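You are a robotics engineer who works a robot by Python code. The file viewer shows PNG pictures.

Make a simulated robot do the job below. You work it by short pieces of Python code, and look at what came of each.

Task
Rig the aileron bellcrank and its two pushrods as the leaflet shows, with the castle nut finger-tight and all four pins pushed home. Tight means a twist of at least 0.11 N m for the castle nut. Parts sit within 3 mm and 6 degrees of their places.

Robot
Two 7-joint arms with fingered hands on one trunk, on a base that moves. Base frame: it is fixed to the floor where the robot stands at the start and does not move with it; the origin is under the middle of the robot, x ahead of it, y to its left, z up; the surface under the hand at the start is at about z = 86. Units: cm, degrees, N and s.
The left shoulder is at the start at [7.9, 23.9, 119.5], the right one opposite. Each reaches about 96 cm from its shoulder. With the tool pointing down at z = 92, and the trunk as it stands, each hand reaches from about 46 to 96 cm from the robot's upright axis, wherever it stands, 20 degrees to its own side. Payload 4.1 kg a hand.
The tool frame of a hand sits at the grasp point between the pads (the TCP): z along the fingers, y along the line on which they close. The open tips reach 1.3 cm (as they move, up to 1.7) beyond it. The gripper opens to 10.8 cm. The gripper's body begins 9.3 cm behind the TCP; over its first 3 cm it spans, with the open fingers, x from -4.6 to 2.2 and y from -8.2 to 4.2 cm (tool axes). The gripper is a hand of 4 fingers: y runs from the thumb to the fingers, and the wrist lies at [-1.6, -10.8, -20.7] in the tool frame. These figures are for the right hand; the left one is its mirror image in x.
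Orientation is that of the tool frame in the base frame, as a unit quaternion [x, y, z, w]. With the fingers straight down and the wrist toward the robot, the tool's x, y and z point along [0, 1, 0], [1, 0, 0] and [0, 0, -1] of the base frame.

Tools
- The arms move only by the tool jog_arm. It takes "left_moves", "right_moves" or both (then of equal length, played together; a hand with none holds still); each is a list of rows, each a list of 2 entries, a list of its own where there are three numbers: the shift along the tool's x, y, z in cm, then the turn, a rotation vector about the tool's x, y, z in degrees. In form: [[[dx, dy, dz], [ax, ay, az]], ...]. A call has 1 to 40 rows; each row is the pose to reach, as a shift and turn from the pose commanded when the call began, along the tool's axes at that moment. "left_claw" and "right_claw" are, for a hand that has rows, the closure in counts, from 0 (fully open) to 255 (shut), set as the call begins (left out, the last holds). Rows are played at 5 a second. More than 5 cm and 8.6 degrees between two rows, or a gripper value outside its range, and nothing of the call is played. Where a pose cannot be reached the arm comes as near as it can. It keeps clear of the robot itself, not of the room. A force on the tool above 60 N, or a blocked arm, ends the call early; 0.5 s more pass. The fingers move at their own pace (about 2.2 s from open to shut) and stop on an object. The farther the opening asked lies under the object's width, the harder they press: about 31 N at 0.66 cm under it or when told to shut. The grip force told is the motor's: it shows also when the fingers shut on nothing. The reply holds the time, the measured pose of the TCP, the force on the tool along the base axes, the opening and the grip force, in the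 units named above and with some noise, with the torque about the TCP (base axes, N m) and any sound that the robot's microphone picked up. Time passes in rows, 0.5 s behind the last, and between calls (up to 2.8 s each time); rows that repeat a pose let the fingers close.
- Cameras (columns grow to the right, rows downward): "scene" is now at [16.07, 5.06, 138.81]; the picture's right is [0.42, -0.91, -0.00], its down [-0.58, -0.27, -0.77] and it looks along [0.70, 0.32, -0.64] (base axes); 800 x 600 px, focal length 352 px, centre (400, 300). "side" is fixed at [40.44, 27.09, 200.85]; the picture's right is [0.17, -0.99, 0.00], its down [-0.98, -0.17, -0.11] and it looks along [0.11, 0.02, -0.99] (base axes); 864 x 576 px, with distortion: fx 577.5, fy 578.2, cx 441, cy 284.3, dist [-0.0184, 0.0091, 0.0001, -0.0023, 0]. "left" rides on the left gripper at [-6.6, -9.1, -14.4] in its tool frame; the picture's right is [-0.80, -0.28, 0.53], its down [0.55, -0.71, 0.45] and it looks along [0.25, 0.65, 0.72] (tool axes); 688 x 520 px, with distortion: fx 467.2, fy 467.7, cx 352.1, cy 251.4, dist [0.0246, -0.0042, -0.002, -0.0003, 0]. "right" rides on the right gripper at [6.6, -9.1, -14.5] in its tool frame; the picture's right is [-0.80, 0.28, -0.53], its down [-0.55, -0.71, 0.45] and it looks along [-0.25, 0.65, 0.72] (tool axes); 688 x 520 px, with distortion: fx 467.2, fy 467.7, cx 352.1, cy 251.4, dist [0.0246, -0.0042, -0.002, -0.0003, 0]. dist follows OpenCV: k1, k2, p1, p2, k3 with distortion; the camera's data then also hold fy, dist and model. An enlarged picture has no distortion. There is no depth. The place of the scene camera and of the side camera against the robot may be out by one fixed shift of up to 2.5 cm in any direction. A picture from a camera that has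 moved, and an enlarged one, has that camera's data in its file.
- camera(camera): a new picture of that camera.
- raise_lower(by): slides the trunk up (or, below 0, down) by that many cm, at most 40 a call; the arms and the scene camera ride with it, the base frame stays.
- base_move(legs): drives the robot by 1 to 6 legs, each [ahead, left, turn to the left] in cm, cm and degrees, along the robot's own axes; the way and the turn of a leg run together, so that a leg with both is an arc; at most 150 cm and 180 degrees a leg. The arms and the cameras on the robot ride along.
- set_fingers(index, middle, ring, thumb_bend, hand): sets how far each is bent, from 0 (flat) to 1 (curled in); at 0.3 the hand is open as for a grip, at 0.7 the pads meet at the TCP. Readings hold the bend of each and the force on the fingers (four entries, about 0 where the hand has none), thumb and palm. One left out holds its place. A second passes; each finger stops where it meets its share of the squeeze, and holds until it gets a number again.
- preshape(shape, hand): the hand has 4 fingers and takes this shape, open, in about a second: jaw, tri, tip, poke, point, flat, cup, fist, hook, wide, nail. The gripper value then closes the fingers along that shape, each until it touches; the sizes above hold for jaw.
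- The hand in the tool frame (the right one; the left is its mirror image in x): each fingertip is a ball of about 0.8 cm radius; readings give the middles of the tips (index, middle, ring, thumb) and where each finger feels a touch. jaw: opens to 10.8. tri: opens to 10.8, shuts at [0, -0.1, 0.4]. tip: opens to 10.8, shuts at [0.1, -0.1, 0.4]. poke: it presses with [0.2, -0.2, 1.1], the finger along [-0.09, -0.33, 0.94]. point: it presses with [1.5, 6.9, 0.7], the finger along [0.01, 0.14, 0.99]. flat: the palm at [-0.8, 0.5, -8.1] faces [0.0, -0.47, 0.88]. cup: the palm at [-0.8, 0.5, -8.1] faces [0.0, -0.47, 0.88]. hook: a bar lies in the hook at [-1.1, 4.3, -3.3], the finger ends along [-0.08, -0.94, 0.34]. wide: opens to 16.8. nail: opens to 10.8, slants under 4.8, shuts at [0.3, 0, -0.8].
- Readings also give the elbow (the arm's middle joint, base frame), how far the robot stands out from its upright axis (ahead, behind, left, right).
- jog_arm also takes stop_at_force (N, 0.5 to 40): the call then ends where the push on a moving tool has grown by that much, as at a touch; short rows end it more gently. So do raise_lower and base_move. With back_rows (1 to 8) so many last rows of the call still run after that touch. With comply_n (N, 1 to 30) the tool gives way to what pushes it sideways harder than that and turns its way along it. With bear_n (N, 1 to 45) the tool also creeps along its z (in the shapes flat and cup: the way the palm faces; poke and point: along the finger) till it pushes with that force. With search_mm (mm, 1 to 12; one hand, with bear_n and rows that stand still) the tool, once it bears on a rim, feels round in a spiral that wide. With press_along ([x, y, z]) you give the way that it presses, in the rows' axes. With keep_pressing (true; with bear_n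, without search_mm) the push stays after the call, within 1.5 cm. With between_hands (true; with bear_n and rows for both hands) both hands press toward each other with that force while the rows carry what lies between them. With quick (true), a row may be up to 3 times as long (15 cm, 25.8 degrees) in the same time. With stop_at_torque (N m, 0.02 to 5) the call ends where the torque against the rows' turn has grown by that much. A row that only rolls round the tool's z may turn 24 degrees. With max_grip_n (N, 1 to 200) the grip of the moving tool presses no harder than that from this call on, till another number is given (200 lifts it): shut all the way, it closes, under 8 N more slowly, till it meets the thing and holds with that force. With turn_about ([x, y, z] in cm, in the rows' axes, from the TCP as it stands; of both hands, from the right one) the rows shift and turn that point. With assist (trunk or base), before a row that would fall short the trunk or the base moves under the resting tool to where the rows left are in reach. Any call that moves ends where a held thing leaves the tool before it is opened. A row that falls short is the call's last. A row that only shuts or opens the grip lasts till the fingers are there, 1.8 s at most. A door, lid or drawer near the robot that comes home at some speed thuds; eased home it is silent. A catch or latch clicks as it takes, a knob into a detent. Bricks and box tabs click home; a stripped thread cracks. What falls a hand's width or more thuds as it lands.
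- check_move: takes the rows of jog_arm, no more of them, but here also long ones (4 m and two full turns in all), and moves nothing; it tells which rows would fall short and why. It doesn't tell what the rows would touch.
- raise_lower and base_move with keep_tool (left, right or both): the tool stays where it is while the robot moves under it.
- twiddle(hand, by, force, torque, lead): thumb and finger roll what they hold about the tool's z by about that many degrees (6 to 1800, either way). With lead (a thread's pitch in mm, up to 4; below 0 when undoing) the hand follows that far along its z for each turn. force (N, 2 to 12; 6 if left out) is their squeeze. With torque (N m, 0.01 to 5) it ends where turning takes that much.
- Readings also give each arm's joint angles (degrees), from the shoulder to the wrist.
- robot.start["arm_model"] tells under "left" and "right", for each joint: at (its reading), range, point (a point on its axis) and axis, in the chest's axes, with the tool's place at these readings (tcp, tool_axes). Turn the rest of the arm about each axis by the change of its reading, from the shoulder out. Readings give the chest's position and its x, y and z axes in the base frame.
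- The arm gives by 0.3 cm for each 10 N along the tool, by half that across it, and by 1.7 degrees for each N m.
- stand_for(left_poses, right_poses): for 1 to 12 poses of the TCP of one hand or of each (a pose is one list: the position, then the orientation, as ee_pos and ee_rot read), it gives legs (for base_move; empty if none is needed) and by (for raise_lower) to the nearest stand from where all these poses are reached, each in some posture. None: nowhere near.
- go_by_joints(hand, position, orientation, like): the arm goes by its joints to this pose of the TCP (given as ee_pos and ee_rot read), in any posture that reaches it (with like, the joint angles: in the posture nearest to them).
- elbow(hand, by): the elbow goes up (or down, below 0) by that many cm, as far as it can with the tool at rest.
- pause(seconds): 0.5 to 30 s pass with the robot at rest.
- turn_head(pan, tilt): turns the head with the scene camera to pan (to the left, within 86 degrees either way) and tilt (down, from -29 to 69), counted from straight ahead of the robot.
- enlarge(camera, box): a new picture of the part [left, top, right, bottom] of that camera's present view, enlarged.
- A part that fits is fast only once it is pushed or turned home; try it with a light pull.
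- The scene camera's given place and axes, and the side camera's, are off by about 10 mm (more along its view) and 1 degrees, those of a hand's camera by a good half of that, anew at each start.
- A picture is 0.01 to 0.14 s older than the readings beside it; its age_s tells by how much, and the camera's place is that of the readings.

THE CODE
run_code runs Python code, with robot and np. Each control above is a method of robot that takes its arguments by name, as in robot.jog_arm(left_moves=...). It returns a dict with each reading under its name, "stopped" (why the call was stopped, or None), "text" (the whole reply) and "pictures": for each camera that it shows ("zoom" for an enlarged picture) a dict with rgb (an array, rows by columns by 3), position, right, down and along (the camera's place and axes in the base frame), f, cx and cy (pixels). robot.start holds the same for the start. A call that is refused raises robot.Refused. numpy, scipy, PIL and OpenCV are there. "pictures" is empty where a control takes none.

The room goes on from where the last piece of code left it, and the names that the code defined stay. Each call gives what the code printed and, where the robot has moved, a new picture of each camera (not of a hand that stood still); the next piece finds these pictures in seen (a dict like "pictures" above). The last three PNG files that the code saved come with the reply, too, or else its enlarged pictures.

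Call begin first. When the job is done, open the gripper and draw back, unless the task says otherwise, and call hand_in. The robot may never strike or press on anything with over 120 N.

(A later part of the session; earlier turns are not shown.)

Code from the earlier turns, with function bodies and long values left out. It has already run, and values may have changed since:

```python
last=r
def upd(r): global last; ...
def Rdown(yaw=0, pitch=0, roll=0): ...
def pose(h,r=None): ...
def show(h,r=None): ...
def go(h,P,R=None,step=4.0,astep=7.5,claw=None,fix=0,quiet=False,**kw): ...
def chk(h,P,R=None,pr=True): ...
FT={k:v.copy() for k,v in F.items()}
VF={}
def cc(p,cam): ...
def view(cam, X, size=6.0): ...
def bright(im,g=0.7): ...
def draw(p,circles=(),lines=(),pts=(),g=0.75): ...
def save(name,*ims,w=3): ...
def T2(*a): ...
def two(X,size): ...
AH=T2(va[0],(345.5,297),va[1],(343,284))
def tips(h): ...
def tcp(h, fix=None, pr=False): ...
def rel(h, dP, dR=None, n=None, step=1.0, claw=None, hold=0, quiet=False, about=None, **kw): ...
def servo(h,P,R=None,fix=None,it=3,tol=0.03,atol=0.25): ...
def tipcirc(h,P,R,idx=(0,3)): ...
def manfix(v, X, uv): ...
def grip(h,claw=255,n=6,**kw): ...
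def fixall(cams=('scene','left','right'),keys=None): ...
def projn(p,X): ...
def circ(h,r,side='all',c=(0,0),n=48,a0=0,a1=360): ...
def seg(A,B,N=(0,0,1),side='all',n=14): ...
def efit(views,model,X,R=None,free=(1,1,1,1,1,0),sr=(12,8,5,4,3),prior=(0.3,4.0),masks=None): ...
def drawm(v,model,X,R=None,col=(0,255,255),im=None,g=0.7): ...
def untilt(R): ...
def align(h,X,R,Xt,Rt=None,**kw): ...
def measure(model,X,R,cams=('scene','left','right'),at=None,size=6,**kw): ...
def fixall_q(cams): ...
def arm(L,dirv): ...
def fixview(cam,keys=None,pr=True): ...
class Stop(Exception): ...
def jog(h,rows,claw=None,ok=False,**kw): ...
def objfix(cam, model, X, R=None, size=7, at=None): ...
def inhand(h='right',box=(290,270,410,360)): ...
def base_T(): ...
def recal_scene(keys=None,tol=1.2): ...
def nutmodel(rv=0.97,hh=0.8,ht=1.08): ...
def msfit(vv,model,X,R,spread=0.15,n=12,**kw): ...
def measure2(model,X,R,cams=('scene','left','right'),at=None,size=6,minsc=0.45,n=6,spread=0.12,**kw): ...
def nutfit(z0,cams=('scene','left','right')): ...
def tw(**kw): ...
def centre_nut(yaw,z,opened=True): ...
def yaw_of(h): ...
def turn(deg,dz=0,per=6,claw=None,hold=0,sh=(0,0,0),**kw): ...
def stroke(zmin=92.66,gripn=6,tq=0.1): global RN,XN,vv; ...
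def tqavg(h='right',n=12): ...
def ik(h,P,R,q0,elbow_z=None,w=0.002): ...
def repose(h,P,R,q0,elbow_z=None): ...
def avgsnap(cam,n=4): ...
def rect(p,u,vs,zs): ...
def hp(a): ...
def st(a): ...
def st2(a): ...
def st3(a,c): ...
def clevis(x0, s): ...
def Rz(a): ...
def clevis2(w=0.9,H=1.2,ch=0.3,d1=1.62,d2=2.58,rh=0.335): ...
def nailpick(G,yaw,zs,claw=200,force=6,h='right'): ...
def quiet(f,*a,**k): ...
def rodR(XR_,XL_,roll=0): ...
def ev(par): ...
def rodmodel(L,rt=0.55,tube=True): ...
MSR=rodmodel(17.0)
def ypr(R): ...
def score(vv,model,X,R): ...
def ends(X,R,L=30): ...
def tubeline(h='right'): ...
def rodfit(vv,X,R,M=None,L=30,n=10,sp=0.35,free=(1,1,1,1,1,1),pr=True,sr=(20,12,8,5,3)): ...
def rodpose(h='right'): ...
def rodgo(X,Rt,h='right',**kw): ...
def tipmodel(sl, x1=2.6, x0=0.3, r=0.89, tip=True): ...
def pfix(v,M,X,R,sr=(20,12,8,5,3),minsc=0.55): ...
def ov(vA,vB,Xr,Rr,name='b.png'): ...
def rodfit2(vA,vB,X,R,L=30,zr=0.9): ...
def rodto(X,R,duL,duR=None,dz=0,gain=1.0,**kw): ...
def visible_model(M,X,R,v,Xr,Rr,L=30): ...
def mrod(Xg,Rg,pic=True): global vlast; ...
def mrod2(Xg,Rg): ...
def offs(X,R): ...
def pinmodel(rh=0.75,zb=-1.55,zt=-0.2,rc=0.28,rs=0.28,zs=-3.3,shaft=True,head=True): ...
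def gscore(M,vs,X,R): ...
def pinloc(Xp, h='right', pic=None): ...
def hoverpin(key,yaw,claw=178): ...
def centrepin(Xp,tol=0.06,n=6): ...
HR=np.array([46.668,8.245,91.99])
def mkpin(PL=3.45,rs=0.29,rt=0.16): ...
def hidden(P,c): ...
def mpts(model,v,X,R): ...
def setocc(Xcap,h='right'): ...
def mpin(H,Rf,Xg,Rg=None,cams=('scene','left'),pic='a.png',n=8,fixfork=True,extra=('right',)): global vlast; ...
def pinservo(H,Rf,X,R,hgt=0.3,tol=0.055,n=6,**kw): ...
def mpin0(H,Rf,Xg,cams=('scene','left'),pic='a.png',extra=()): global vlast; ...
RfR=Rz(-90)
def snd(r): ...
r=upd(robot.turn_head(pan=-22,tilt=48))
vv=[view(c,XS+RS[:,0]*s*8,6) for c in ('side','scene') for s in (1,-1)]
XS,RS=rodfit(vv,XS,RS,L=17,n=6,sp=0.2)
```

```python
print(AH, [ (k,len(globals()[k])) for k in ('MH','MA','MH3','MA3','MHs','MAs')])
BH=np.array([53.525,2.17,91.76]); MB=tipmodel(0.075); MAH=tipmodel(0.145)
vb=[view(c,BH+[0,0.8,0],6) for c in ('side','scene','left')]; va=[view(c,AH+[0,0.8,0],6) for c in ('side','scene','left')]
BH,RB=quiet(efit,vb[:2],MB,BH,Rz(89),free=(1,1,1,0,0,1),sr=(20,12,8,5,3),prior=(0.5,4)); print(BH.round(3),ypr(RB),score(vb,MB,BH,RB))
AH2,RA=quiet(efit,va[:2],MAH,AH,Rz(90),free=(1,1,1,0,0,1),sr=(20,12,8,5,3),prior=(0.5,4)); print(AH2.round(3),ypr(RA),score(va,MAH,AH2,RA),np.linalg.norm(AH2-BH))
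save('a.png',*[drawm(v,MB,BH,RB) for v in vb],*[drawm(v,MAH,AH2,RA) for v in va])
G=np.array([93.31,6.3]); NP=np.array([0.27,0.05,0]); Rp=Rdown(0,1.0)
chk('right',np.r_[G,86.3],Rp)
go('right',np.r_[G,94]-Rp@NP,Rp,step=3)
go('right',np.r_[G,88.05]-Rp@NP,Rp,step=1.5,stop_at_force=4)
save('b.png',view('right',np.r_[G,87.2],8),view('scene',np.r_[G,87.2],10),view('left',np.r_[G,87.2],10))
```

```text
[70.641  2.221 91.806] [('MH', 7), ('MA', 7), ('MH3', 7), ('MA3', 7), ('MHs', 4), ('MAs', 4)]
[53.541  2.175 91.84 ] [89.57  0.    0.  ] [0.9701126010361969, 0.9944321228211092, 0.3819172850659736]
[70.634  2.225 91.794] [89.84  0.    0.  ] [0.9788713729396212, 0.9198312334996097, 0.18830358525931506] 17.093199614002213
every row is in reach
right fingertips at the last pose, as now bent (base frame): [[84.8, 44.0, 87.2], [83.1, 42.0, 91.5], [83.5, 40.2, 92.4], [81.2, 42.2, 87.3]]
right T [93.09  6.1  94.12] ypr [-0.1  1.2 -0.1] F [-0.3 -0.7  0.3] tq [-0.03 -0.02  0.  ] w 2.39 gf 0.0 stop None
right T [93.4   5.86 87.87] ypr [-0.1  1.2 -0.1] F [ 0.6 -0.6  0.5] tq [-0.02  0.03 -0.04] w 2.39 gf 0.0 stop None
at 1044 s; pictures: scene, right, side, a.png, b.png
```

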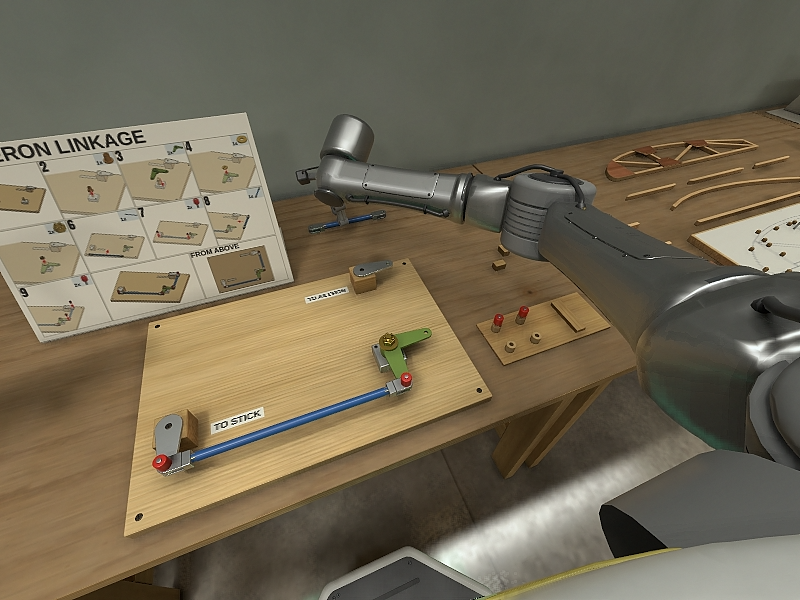

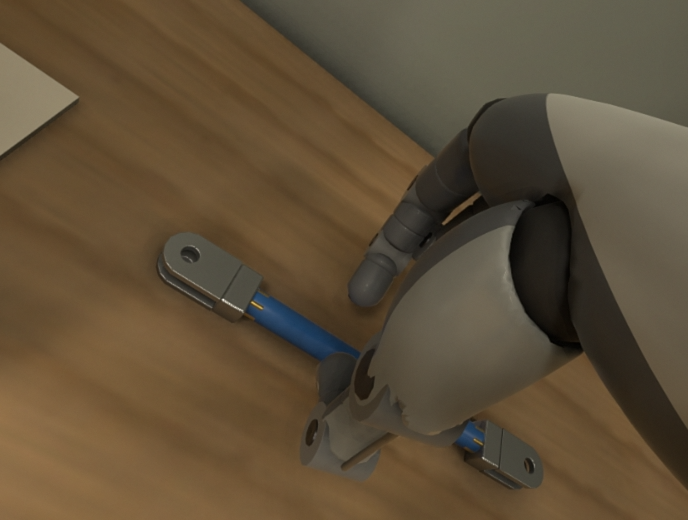

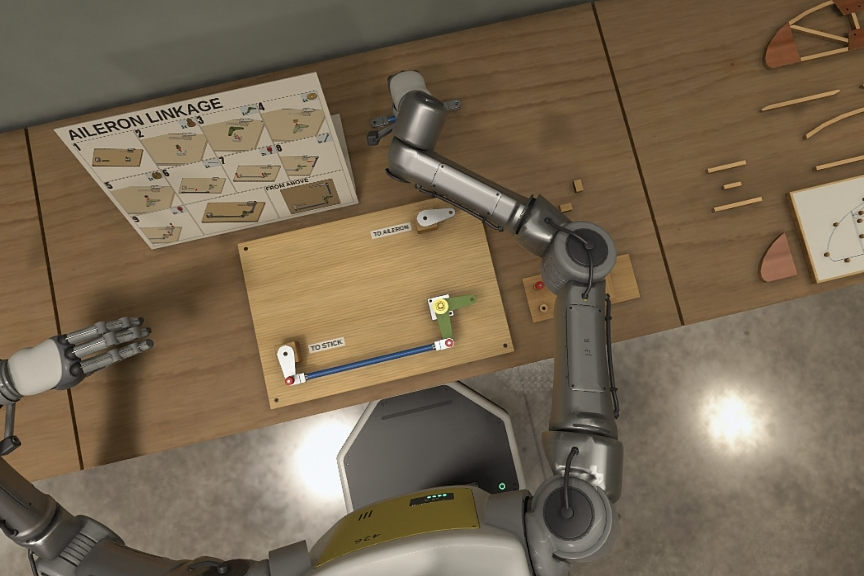

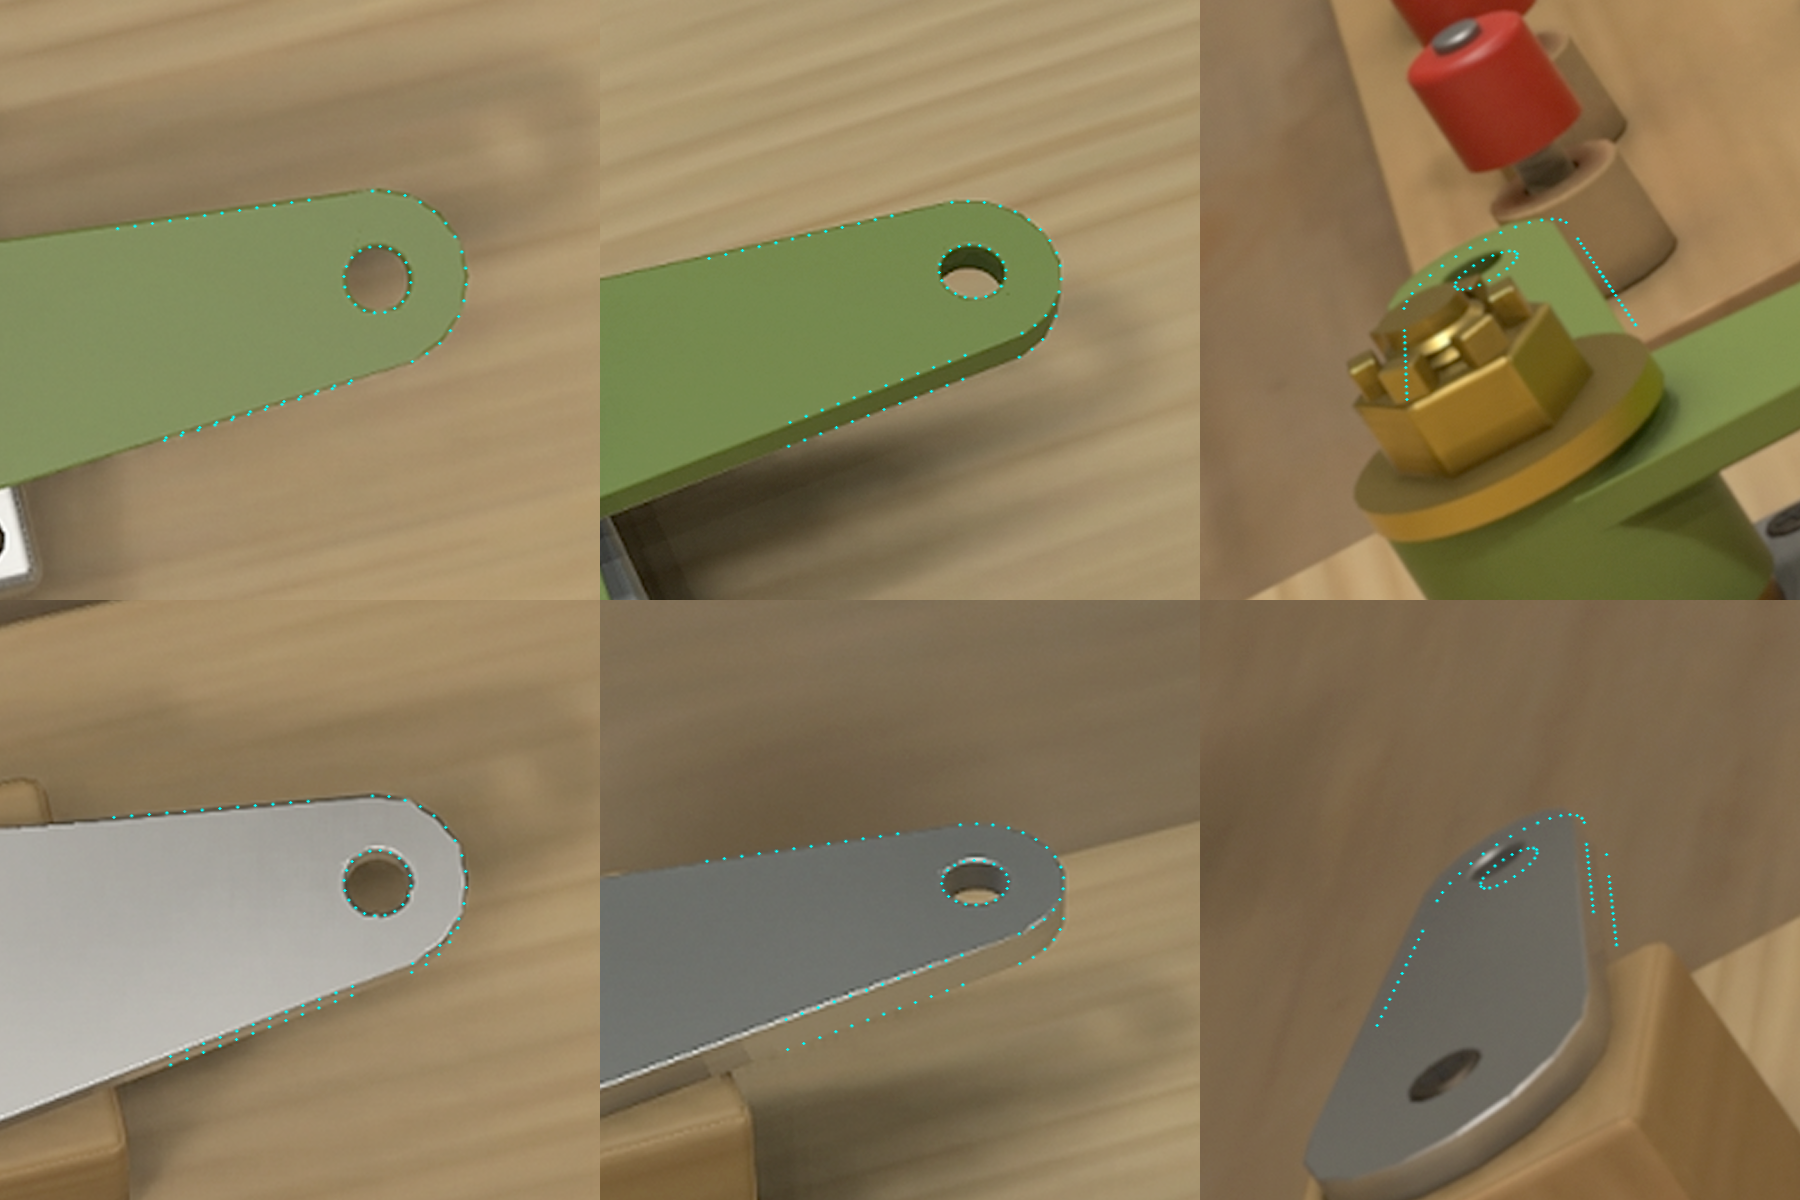

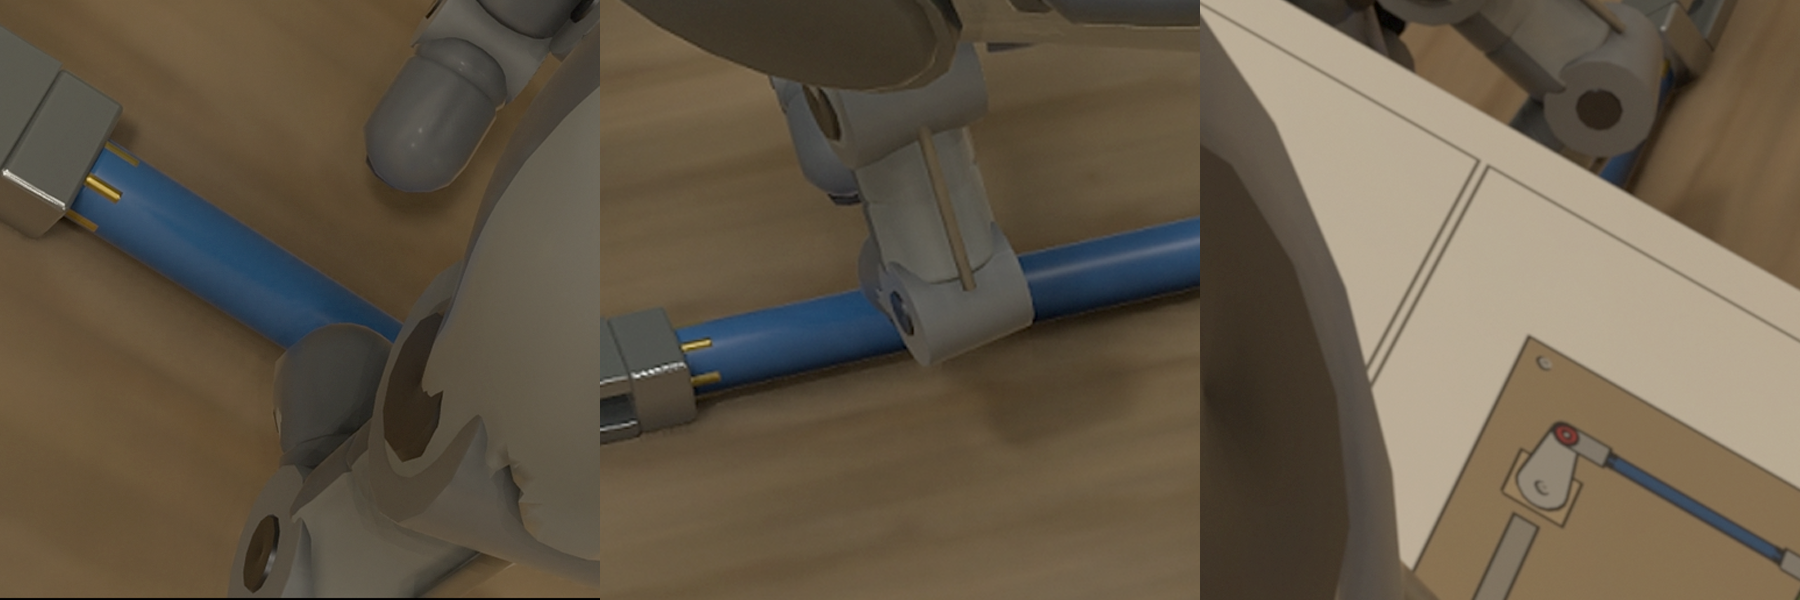

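```python
nailpick(G,0,86.05)
rel('right',[0,0,0.9],step=0.3)
rel('right',[0,0,1.3],step=0.4)
print(last['right_finger forces'],tips('right')[[0,3]])
def rodshot(X,R,cams=('side','scene','right'),size=6,pic='a.png',fit=True,sp=0.35,n=8,use=None):
    vv=[view(c,X+R[:,0]*s*7.8,size) for s in (1,-1) for c in cams]
    if fit: X,R=rodfit([vv[i] for i in (use or range(len(vv)))],X,R,L=17,n=n,sp=sp)
    save(pic,*[drawm(v,MSR,X,R) for v in vv],w=len(cams)); globals()['vlast']=vv
    return X,R
XS1=XS+[0,0,1.6]; RS1=rodR(XS+[0,-8.4,0.15],XS+[0,8.4,3.0])
XS1,RS1=rodshot(XS1,RS1,fit=False)
```

```text
right T [93.35  6.13 88.19] ypr [0.1 0.5 0.1] F [ 0.3 -0.6  0. ] tq [-0.   -0.01  0.02] w 2.39 gf 0.0 stop None
right T [93.15  6.47 86.01] ypr [0.1 0.4 0.2] F [-0.2 -0.4  1.7] tq [ 0.02 -0.04  0.03] w 2.31 gf 0.1 stop stopped in row 9 (right hand): the force on the tool changed by as much as was asked; the commanded pose now lies on the row's line, as far along as the tool got
right T [93.13  6.5  86.05] ypr [0.1 0.4 0.2] F [-0.5 -0.4  2.2] tq [ 0.01 -0.06 -0.02] w 2.29 gf 0.1 stop None
[2.6, 0.0, 0.0, 0.1, 0.1, 0.0]
right T [93.16  6.45 85.97] ypr [0.1 0.4 0.2] F [-0.2  0.2  3.2] tq [ 0.01 -0.03 -0.01] w 0.7 gf 5.7 stop None
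[7.8, 0.0, 0.0, 0.0, 6.3, 0.0] [[0.32, 1.15, -0.73], [0.21, -1.24, -0.89]]
right T [93.3   6.27 86.87] ypr [0.1 0.5 0.1] F [ 0.3  0.9 -0.4] tq [ 0.03  0.04 -0.01] w 0.62 gf 5.7 stop None
right T [93.21  6.32 88.1 ] ypr [0.1 0.5 0.1] F [-0.2  0.4 -0.8] tq [ 0.    0.   -0.01] w 0.62 gf 5.9 stop None
[4.5, 0.1, 0.0, 0.0, 4.7, 0.0] [[ 0.36  1.04 -0.63]
 [ 0.2  -1.11 -0.83]]
at 1053 s; pictures: scene, right, side, a.png
```

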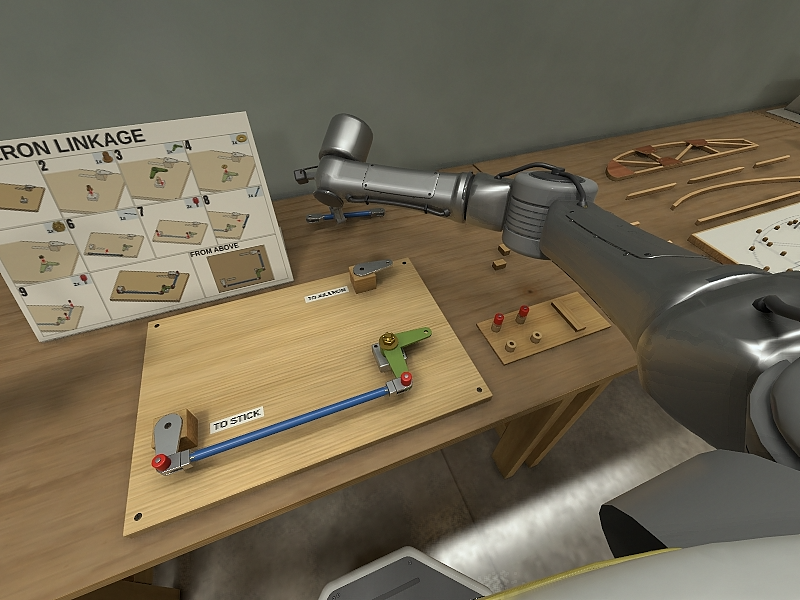

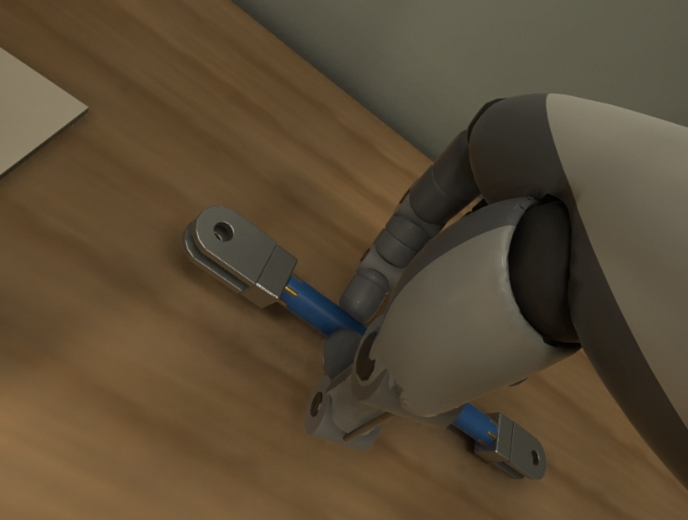

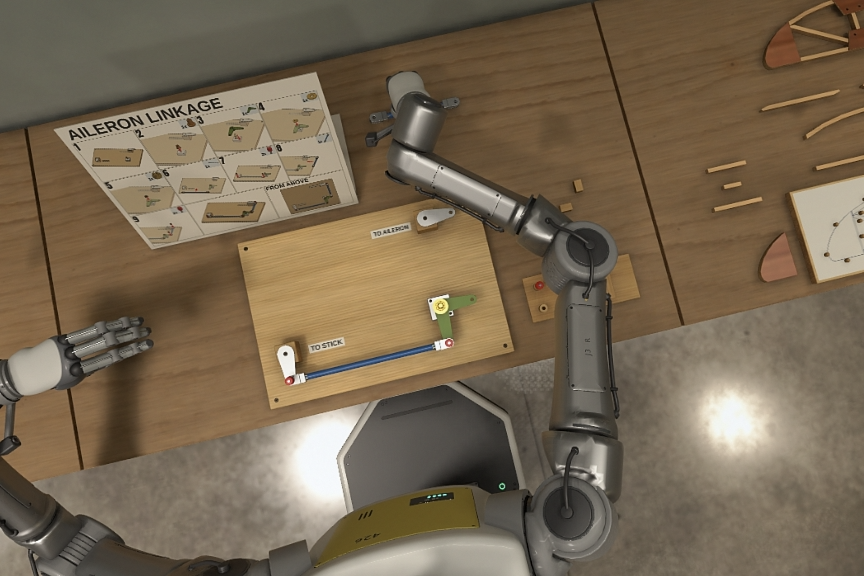

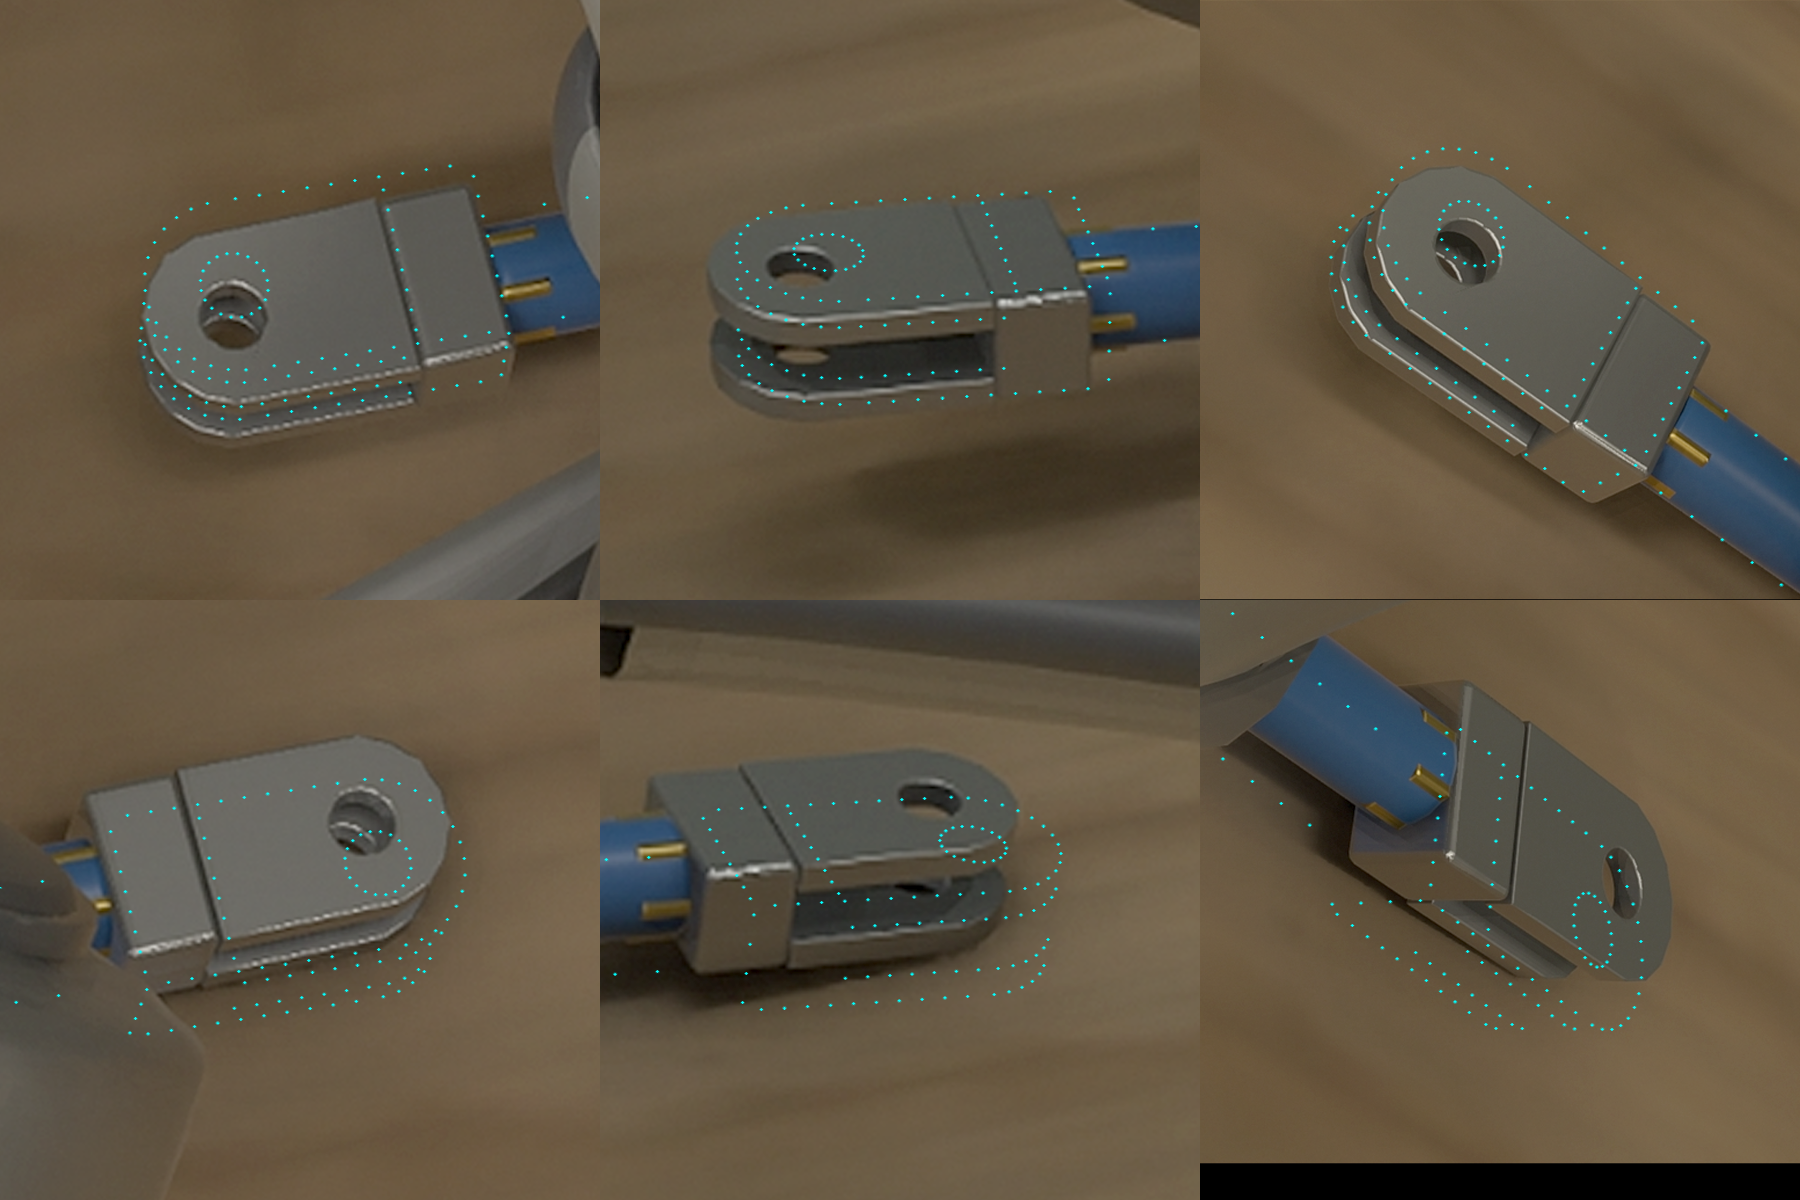

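```python
print({k:FT[k].round(2) for k in ('cBR','cBL','cFR')})
piv=np.array([93.7,-4.6,86.1])
r=rel('right',[0,0.5,0],[0,0,43],n=14,about=piv)
print(last['right_finger forces'],tips('right')[[0,3]])
P,R=pose('right'); print(robot.camera(camera='right').keys())
```

```text
{'cBR': array([73.63, -2.29, 87.8 ]), 'cBL': array([73.65, 42.73, 87.75]), 'cFR': array([43.63, -2.29, 87.81])}
right T [86.    3.45 88.27] ypr [43.1  0.3 -0.1] F [ 0.4 -0.1 -0.5] tq [0.04 0.01 0.01] w 0.66 gf 6.1 stop None
[4.4, 0.1, 0.0, 0.0, 4.6, 0.1] [[ 0.29  1.   -0.81]
 [ 0.18 -1.23 -0.86]]
dict_keys(['stopped', 'text', 'taken', 'pictures'])
at 1056 s; pictures: scene, right, side
```

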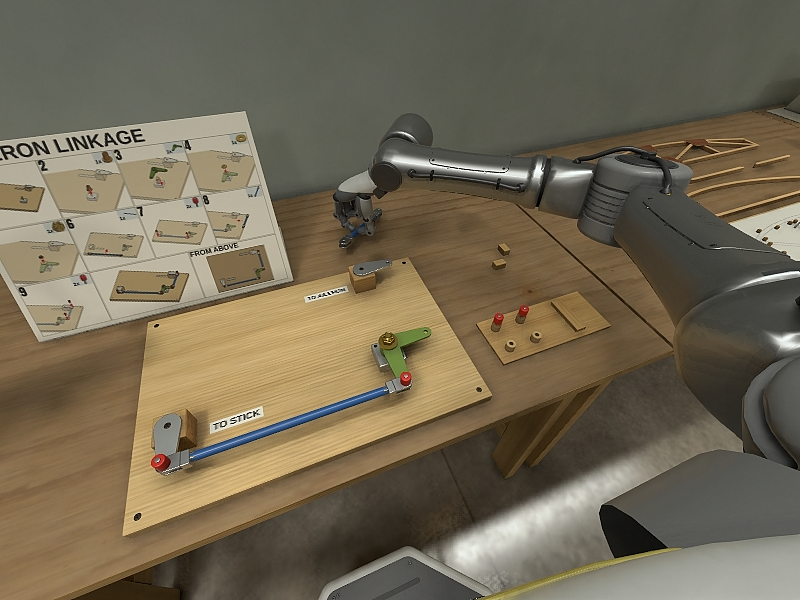

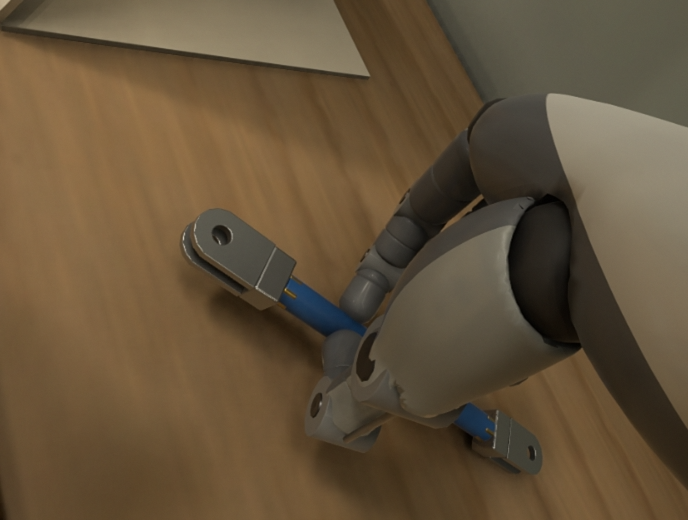

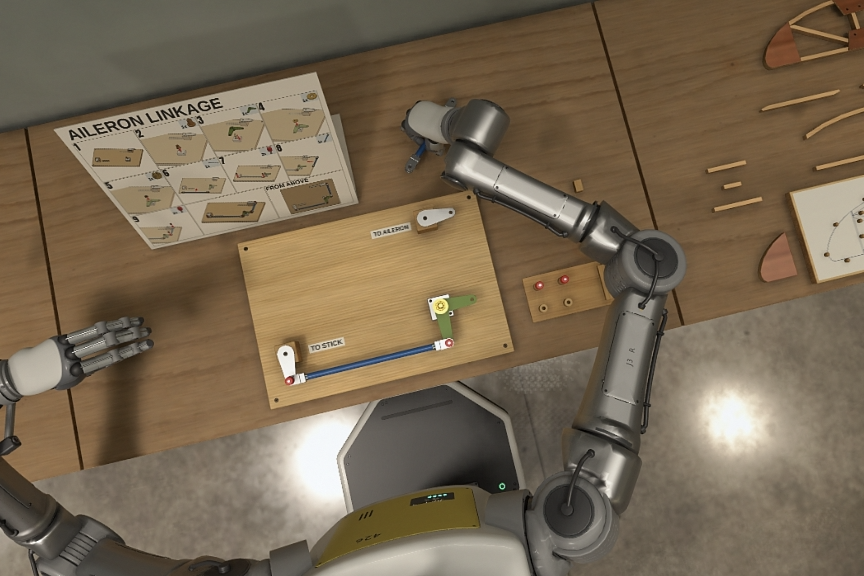

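```python
P,R=pose('right')
go('right',[83.3,-0.5,P[2]],Rdown(88,0.5),step=0.5,astep=3)
print(last['right_finger forces'],tips('right')[[0,3]])
P,R=pose('right'); Gp=P+R@np.array([0.27,-0.1,-0.6])
RS1=rodR(Gp+[10.8,0,-1.95],Gp+[-6.2,0,1.1]); XS1=Gp-RS1[:,0]*2.3
VF.pop('right',None); fixview('scene')
XS1,RS1=rodshot(XS1,RS1,use=[0,1,2,3,5],sp=0.5,n=12)
```

```text
right T [83.25 -0.32 88.16] ypr [88.   0.3  0.4] F [-0.2  0.1 -0.9] tq [-0.01  0.03  0.01] w 0.61 gf 6.1 stop None
[4.3, 0.0, 0.0, 0.0, 4.5, 0.0] [[ 0.29  1.   -0.81]
 [ 0.22 -1.13 -0.93]]
fix scene ['cFR', 'cBR', 'cBL', 's1'] of 4 [-0.012 -0.14  -0.213] [-0.059  0.059 -0.036] chi 11.8
rod [85.622 -0.299 88.492] [-176.68  -10.57   -0.97] L [77.28  -0.782 90.051] R [93.964  0.185 86.933] [0.31 0.37 0.51 0.61 0.75]
at 1060 s; pictures: scene, right, side, a.png
```

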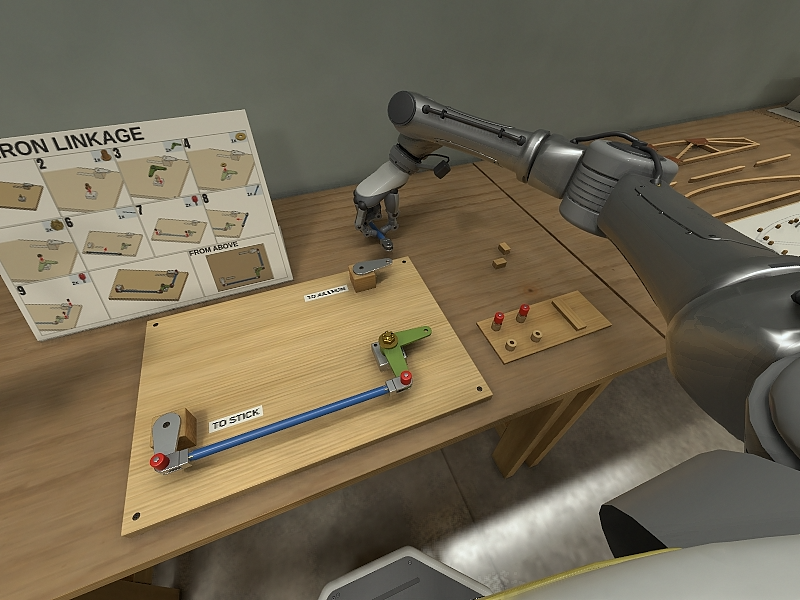

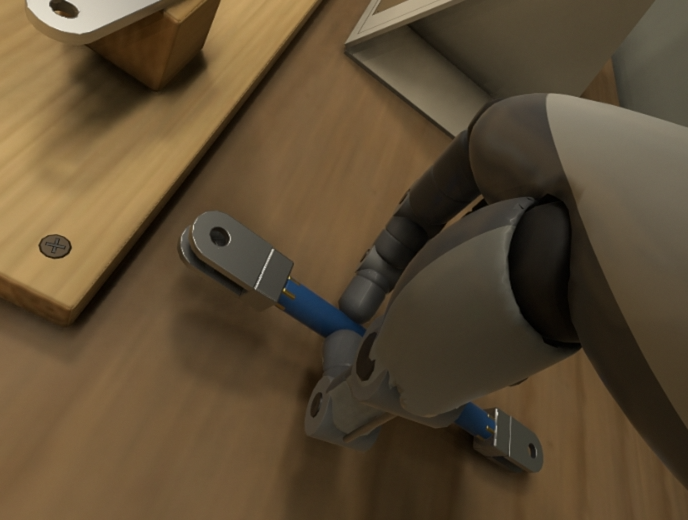

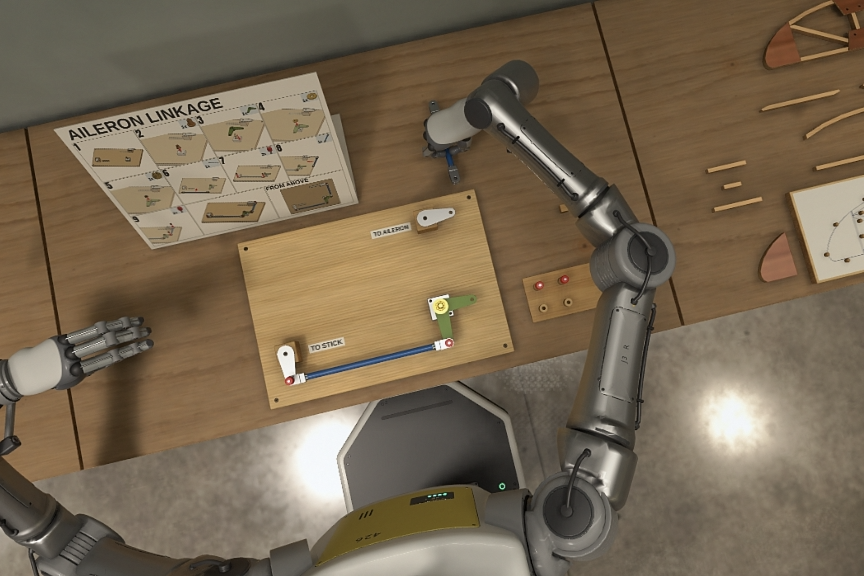

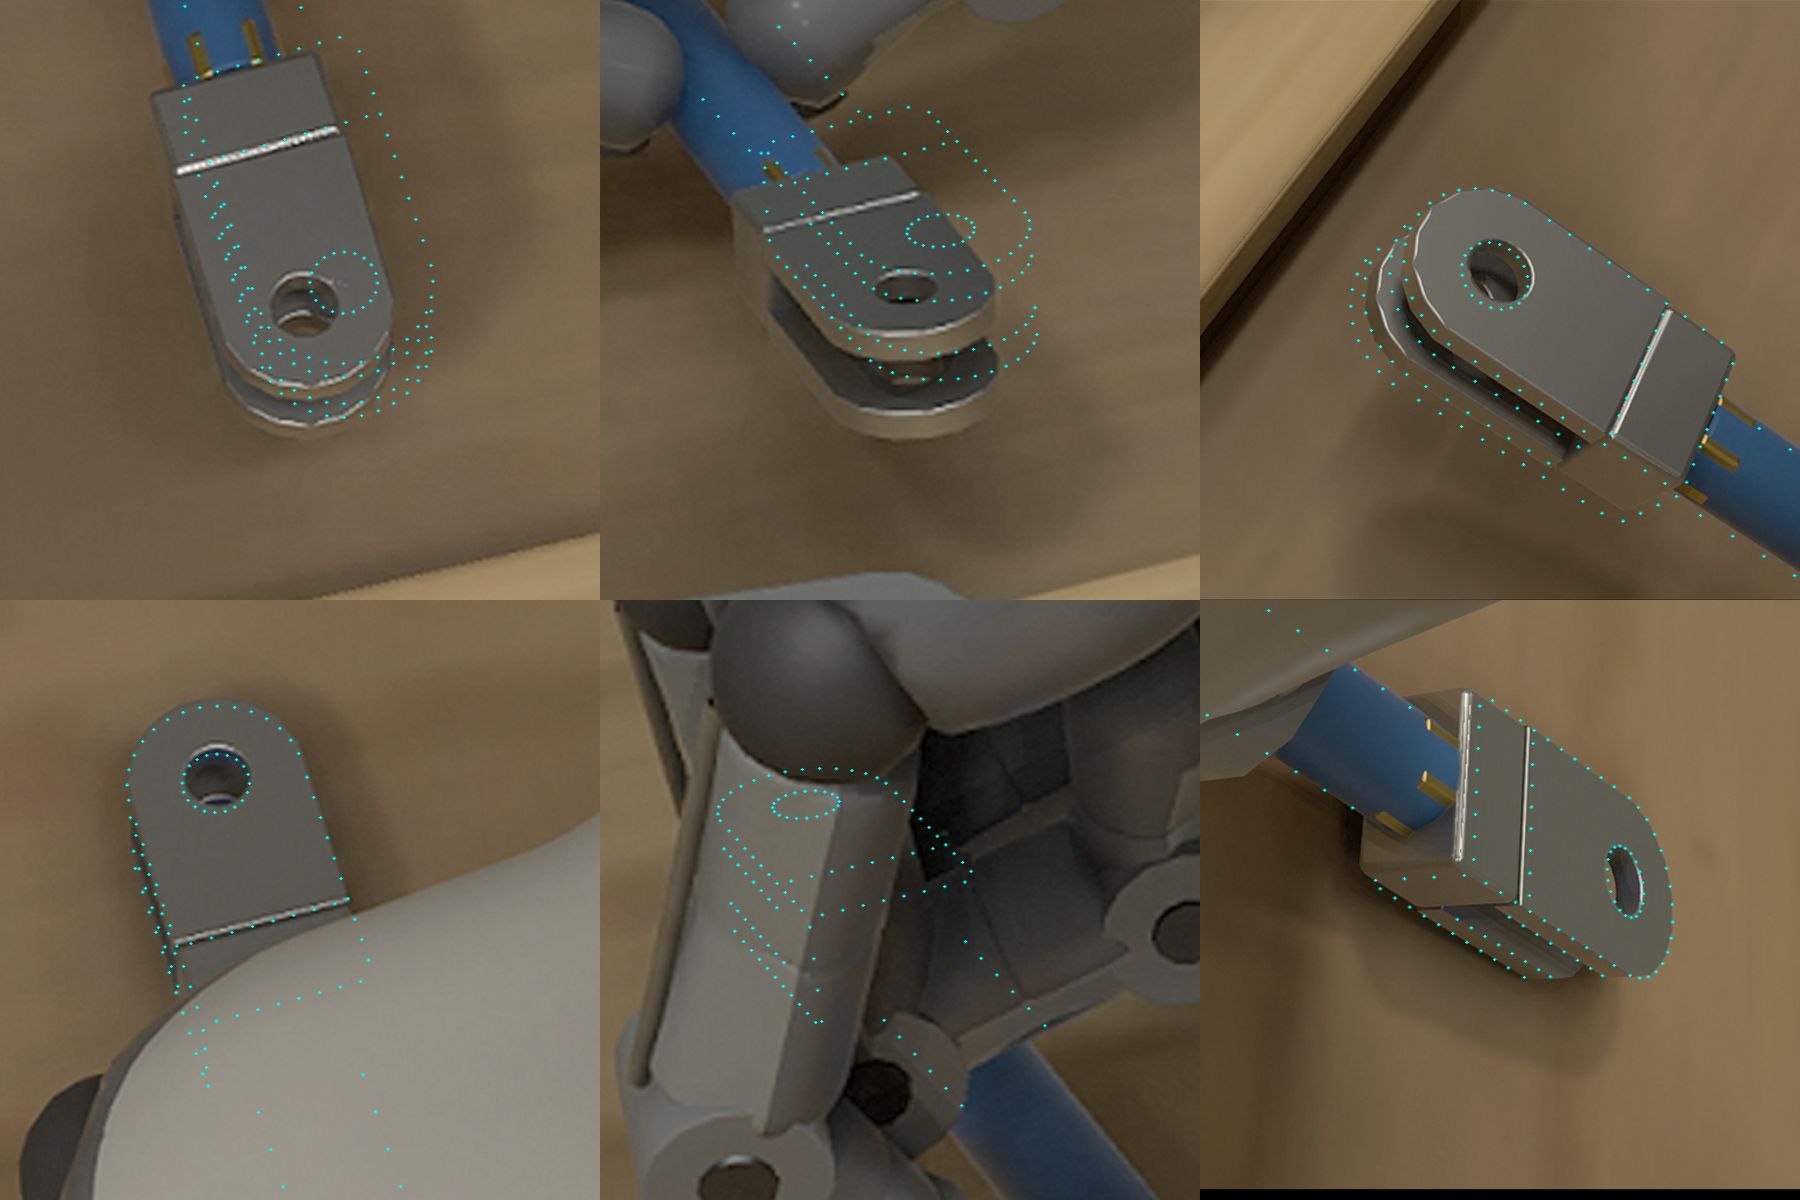

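```python
RS1=rodR(np.array([93.9,0.15,86.8]),np.array([77.1,-0.35,89.6])); XS1=np.array([85.5,-0.1,88.2])
XS1,RS1=rodfit([vlast[i] for i in (0,1,3)],XS1,RS1,L=17,n=10,sp=0.25)
f=XS1+RS1[:,0]*8.5
rel('right',[73.65-f[0],0,0.0],step=0.4)
rel('right',[0,0,-0.85],step=0.15,stop_at_force=2.5)
RS1=rodR(np.array([90.55,0.15,86.7]),np.array([73.65,-0.35,88.5])); XS1=np.array([82.1,-0.1,87.6])
XS1,RS1=rodshot(XS1,RS1,use=[0,1,3],sp=0.25,n=10)
```

```text
rod [85.72  -0.127 88.068] [-178.15   -9.05   -1.06] L [77.33  -0.398 89.405] R [94.11   0.143 86.731] [0.92 0.92 0.75]
right T [79.59 -0.52 88.12] ypr [87.9  0.3  0.4] F [ 0.2 -0.1 -0.6] tq [ 0.04  0.02 -0.01] w 0.56 gf 6.0 stop None
right T [79.56 -0.41 87.62] ypr [87.9  0.3  0.4] F [0.3 0.5 0.1] tq [0.01 0.03 0.01] w 0.61 gf 6.1 stop stopped in row 6 (right hand): the force on the tool changed by as much as was asked; the commanded pose now lies on the row's line, as far along as the tool got
rod [82.157 -0.207 87.512] [-177.56   -6.28    0.84] L [73.716 -0.567 88.442] R [90.598  0.152 86.582] [0.95 0.55 0.89]
at 1064 s; pictures: scene, right, side, a.png
```

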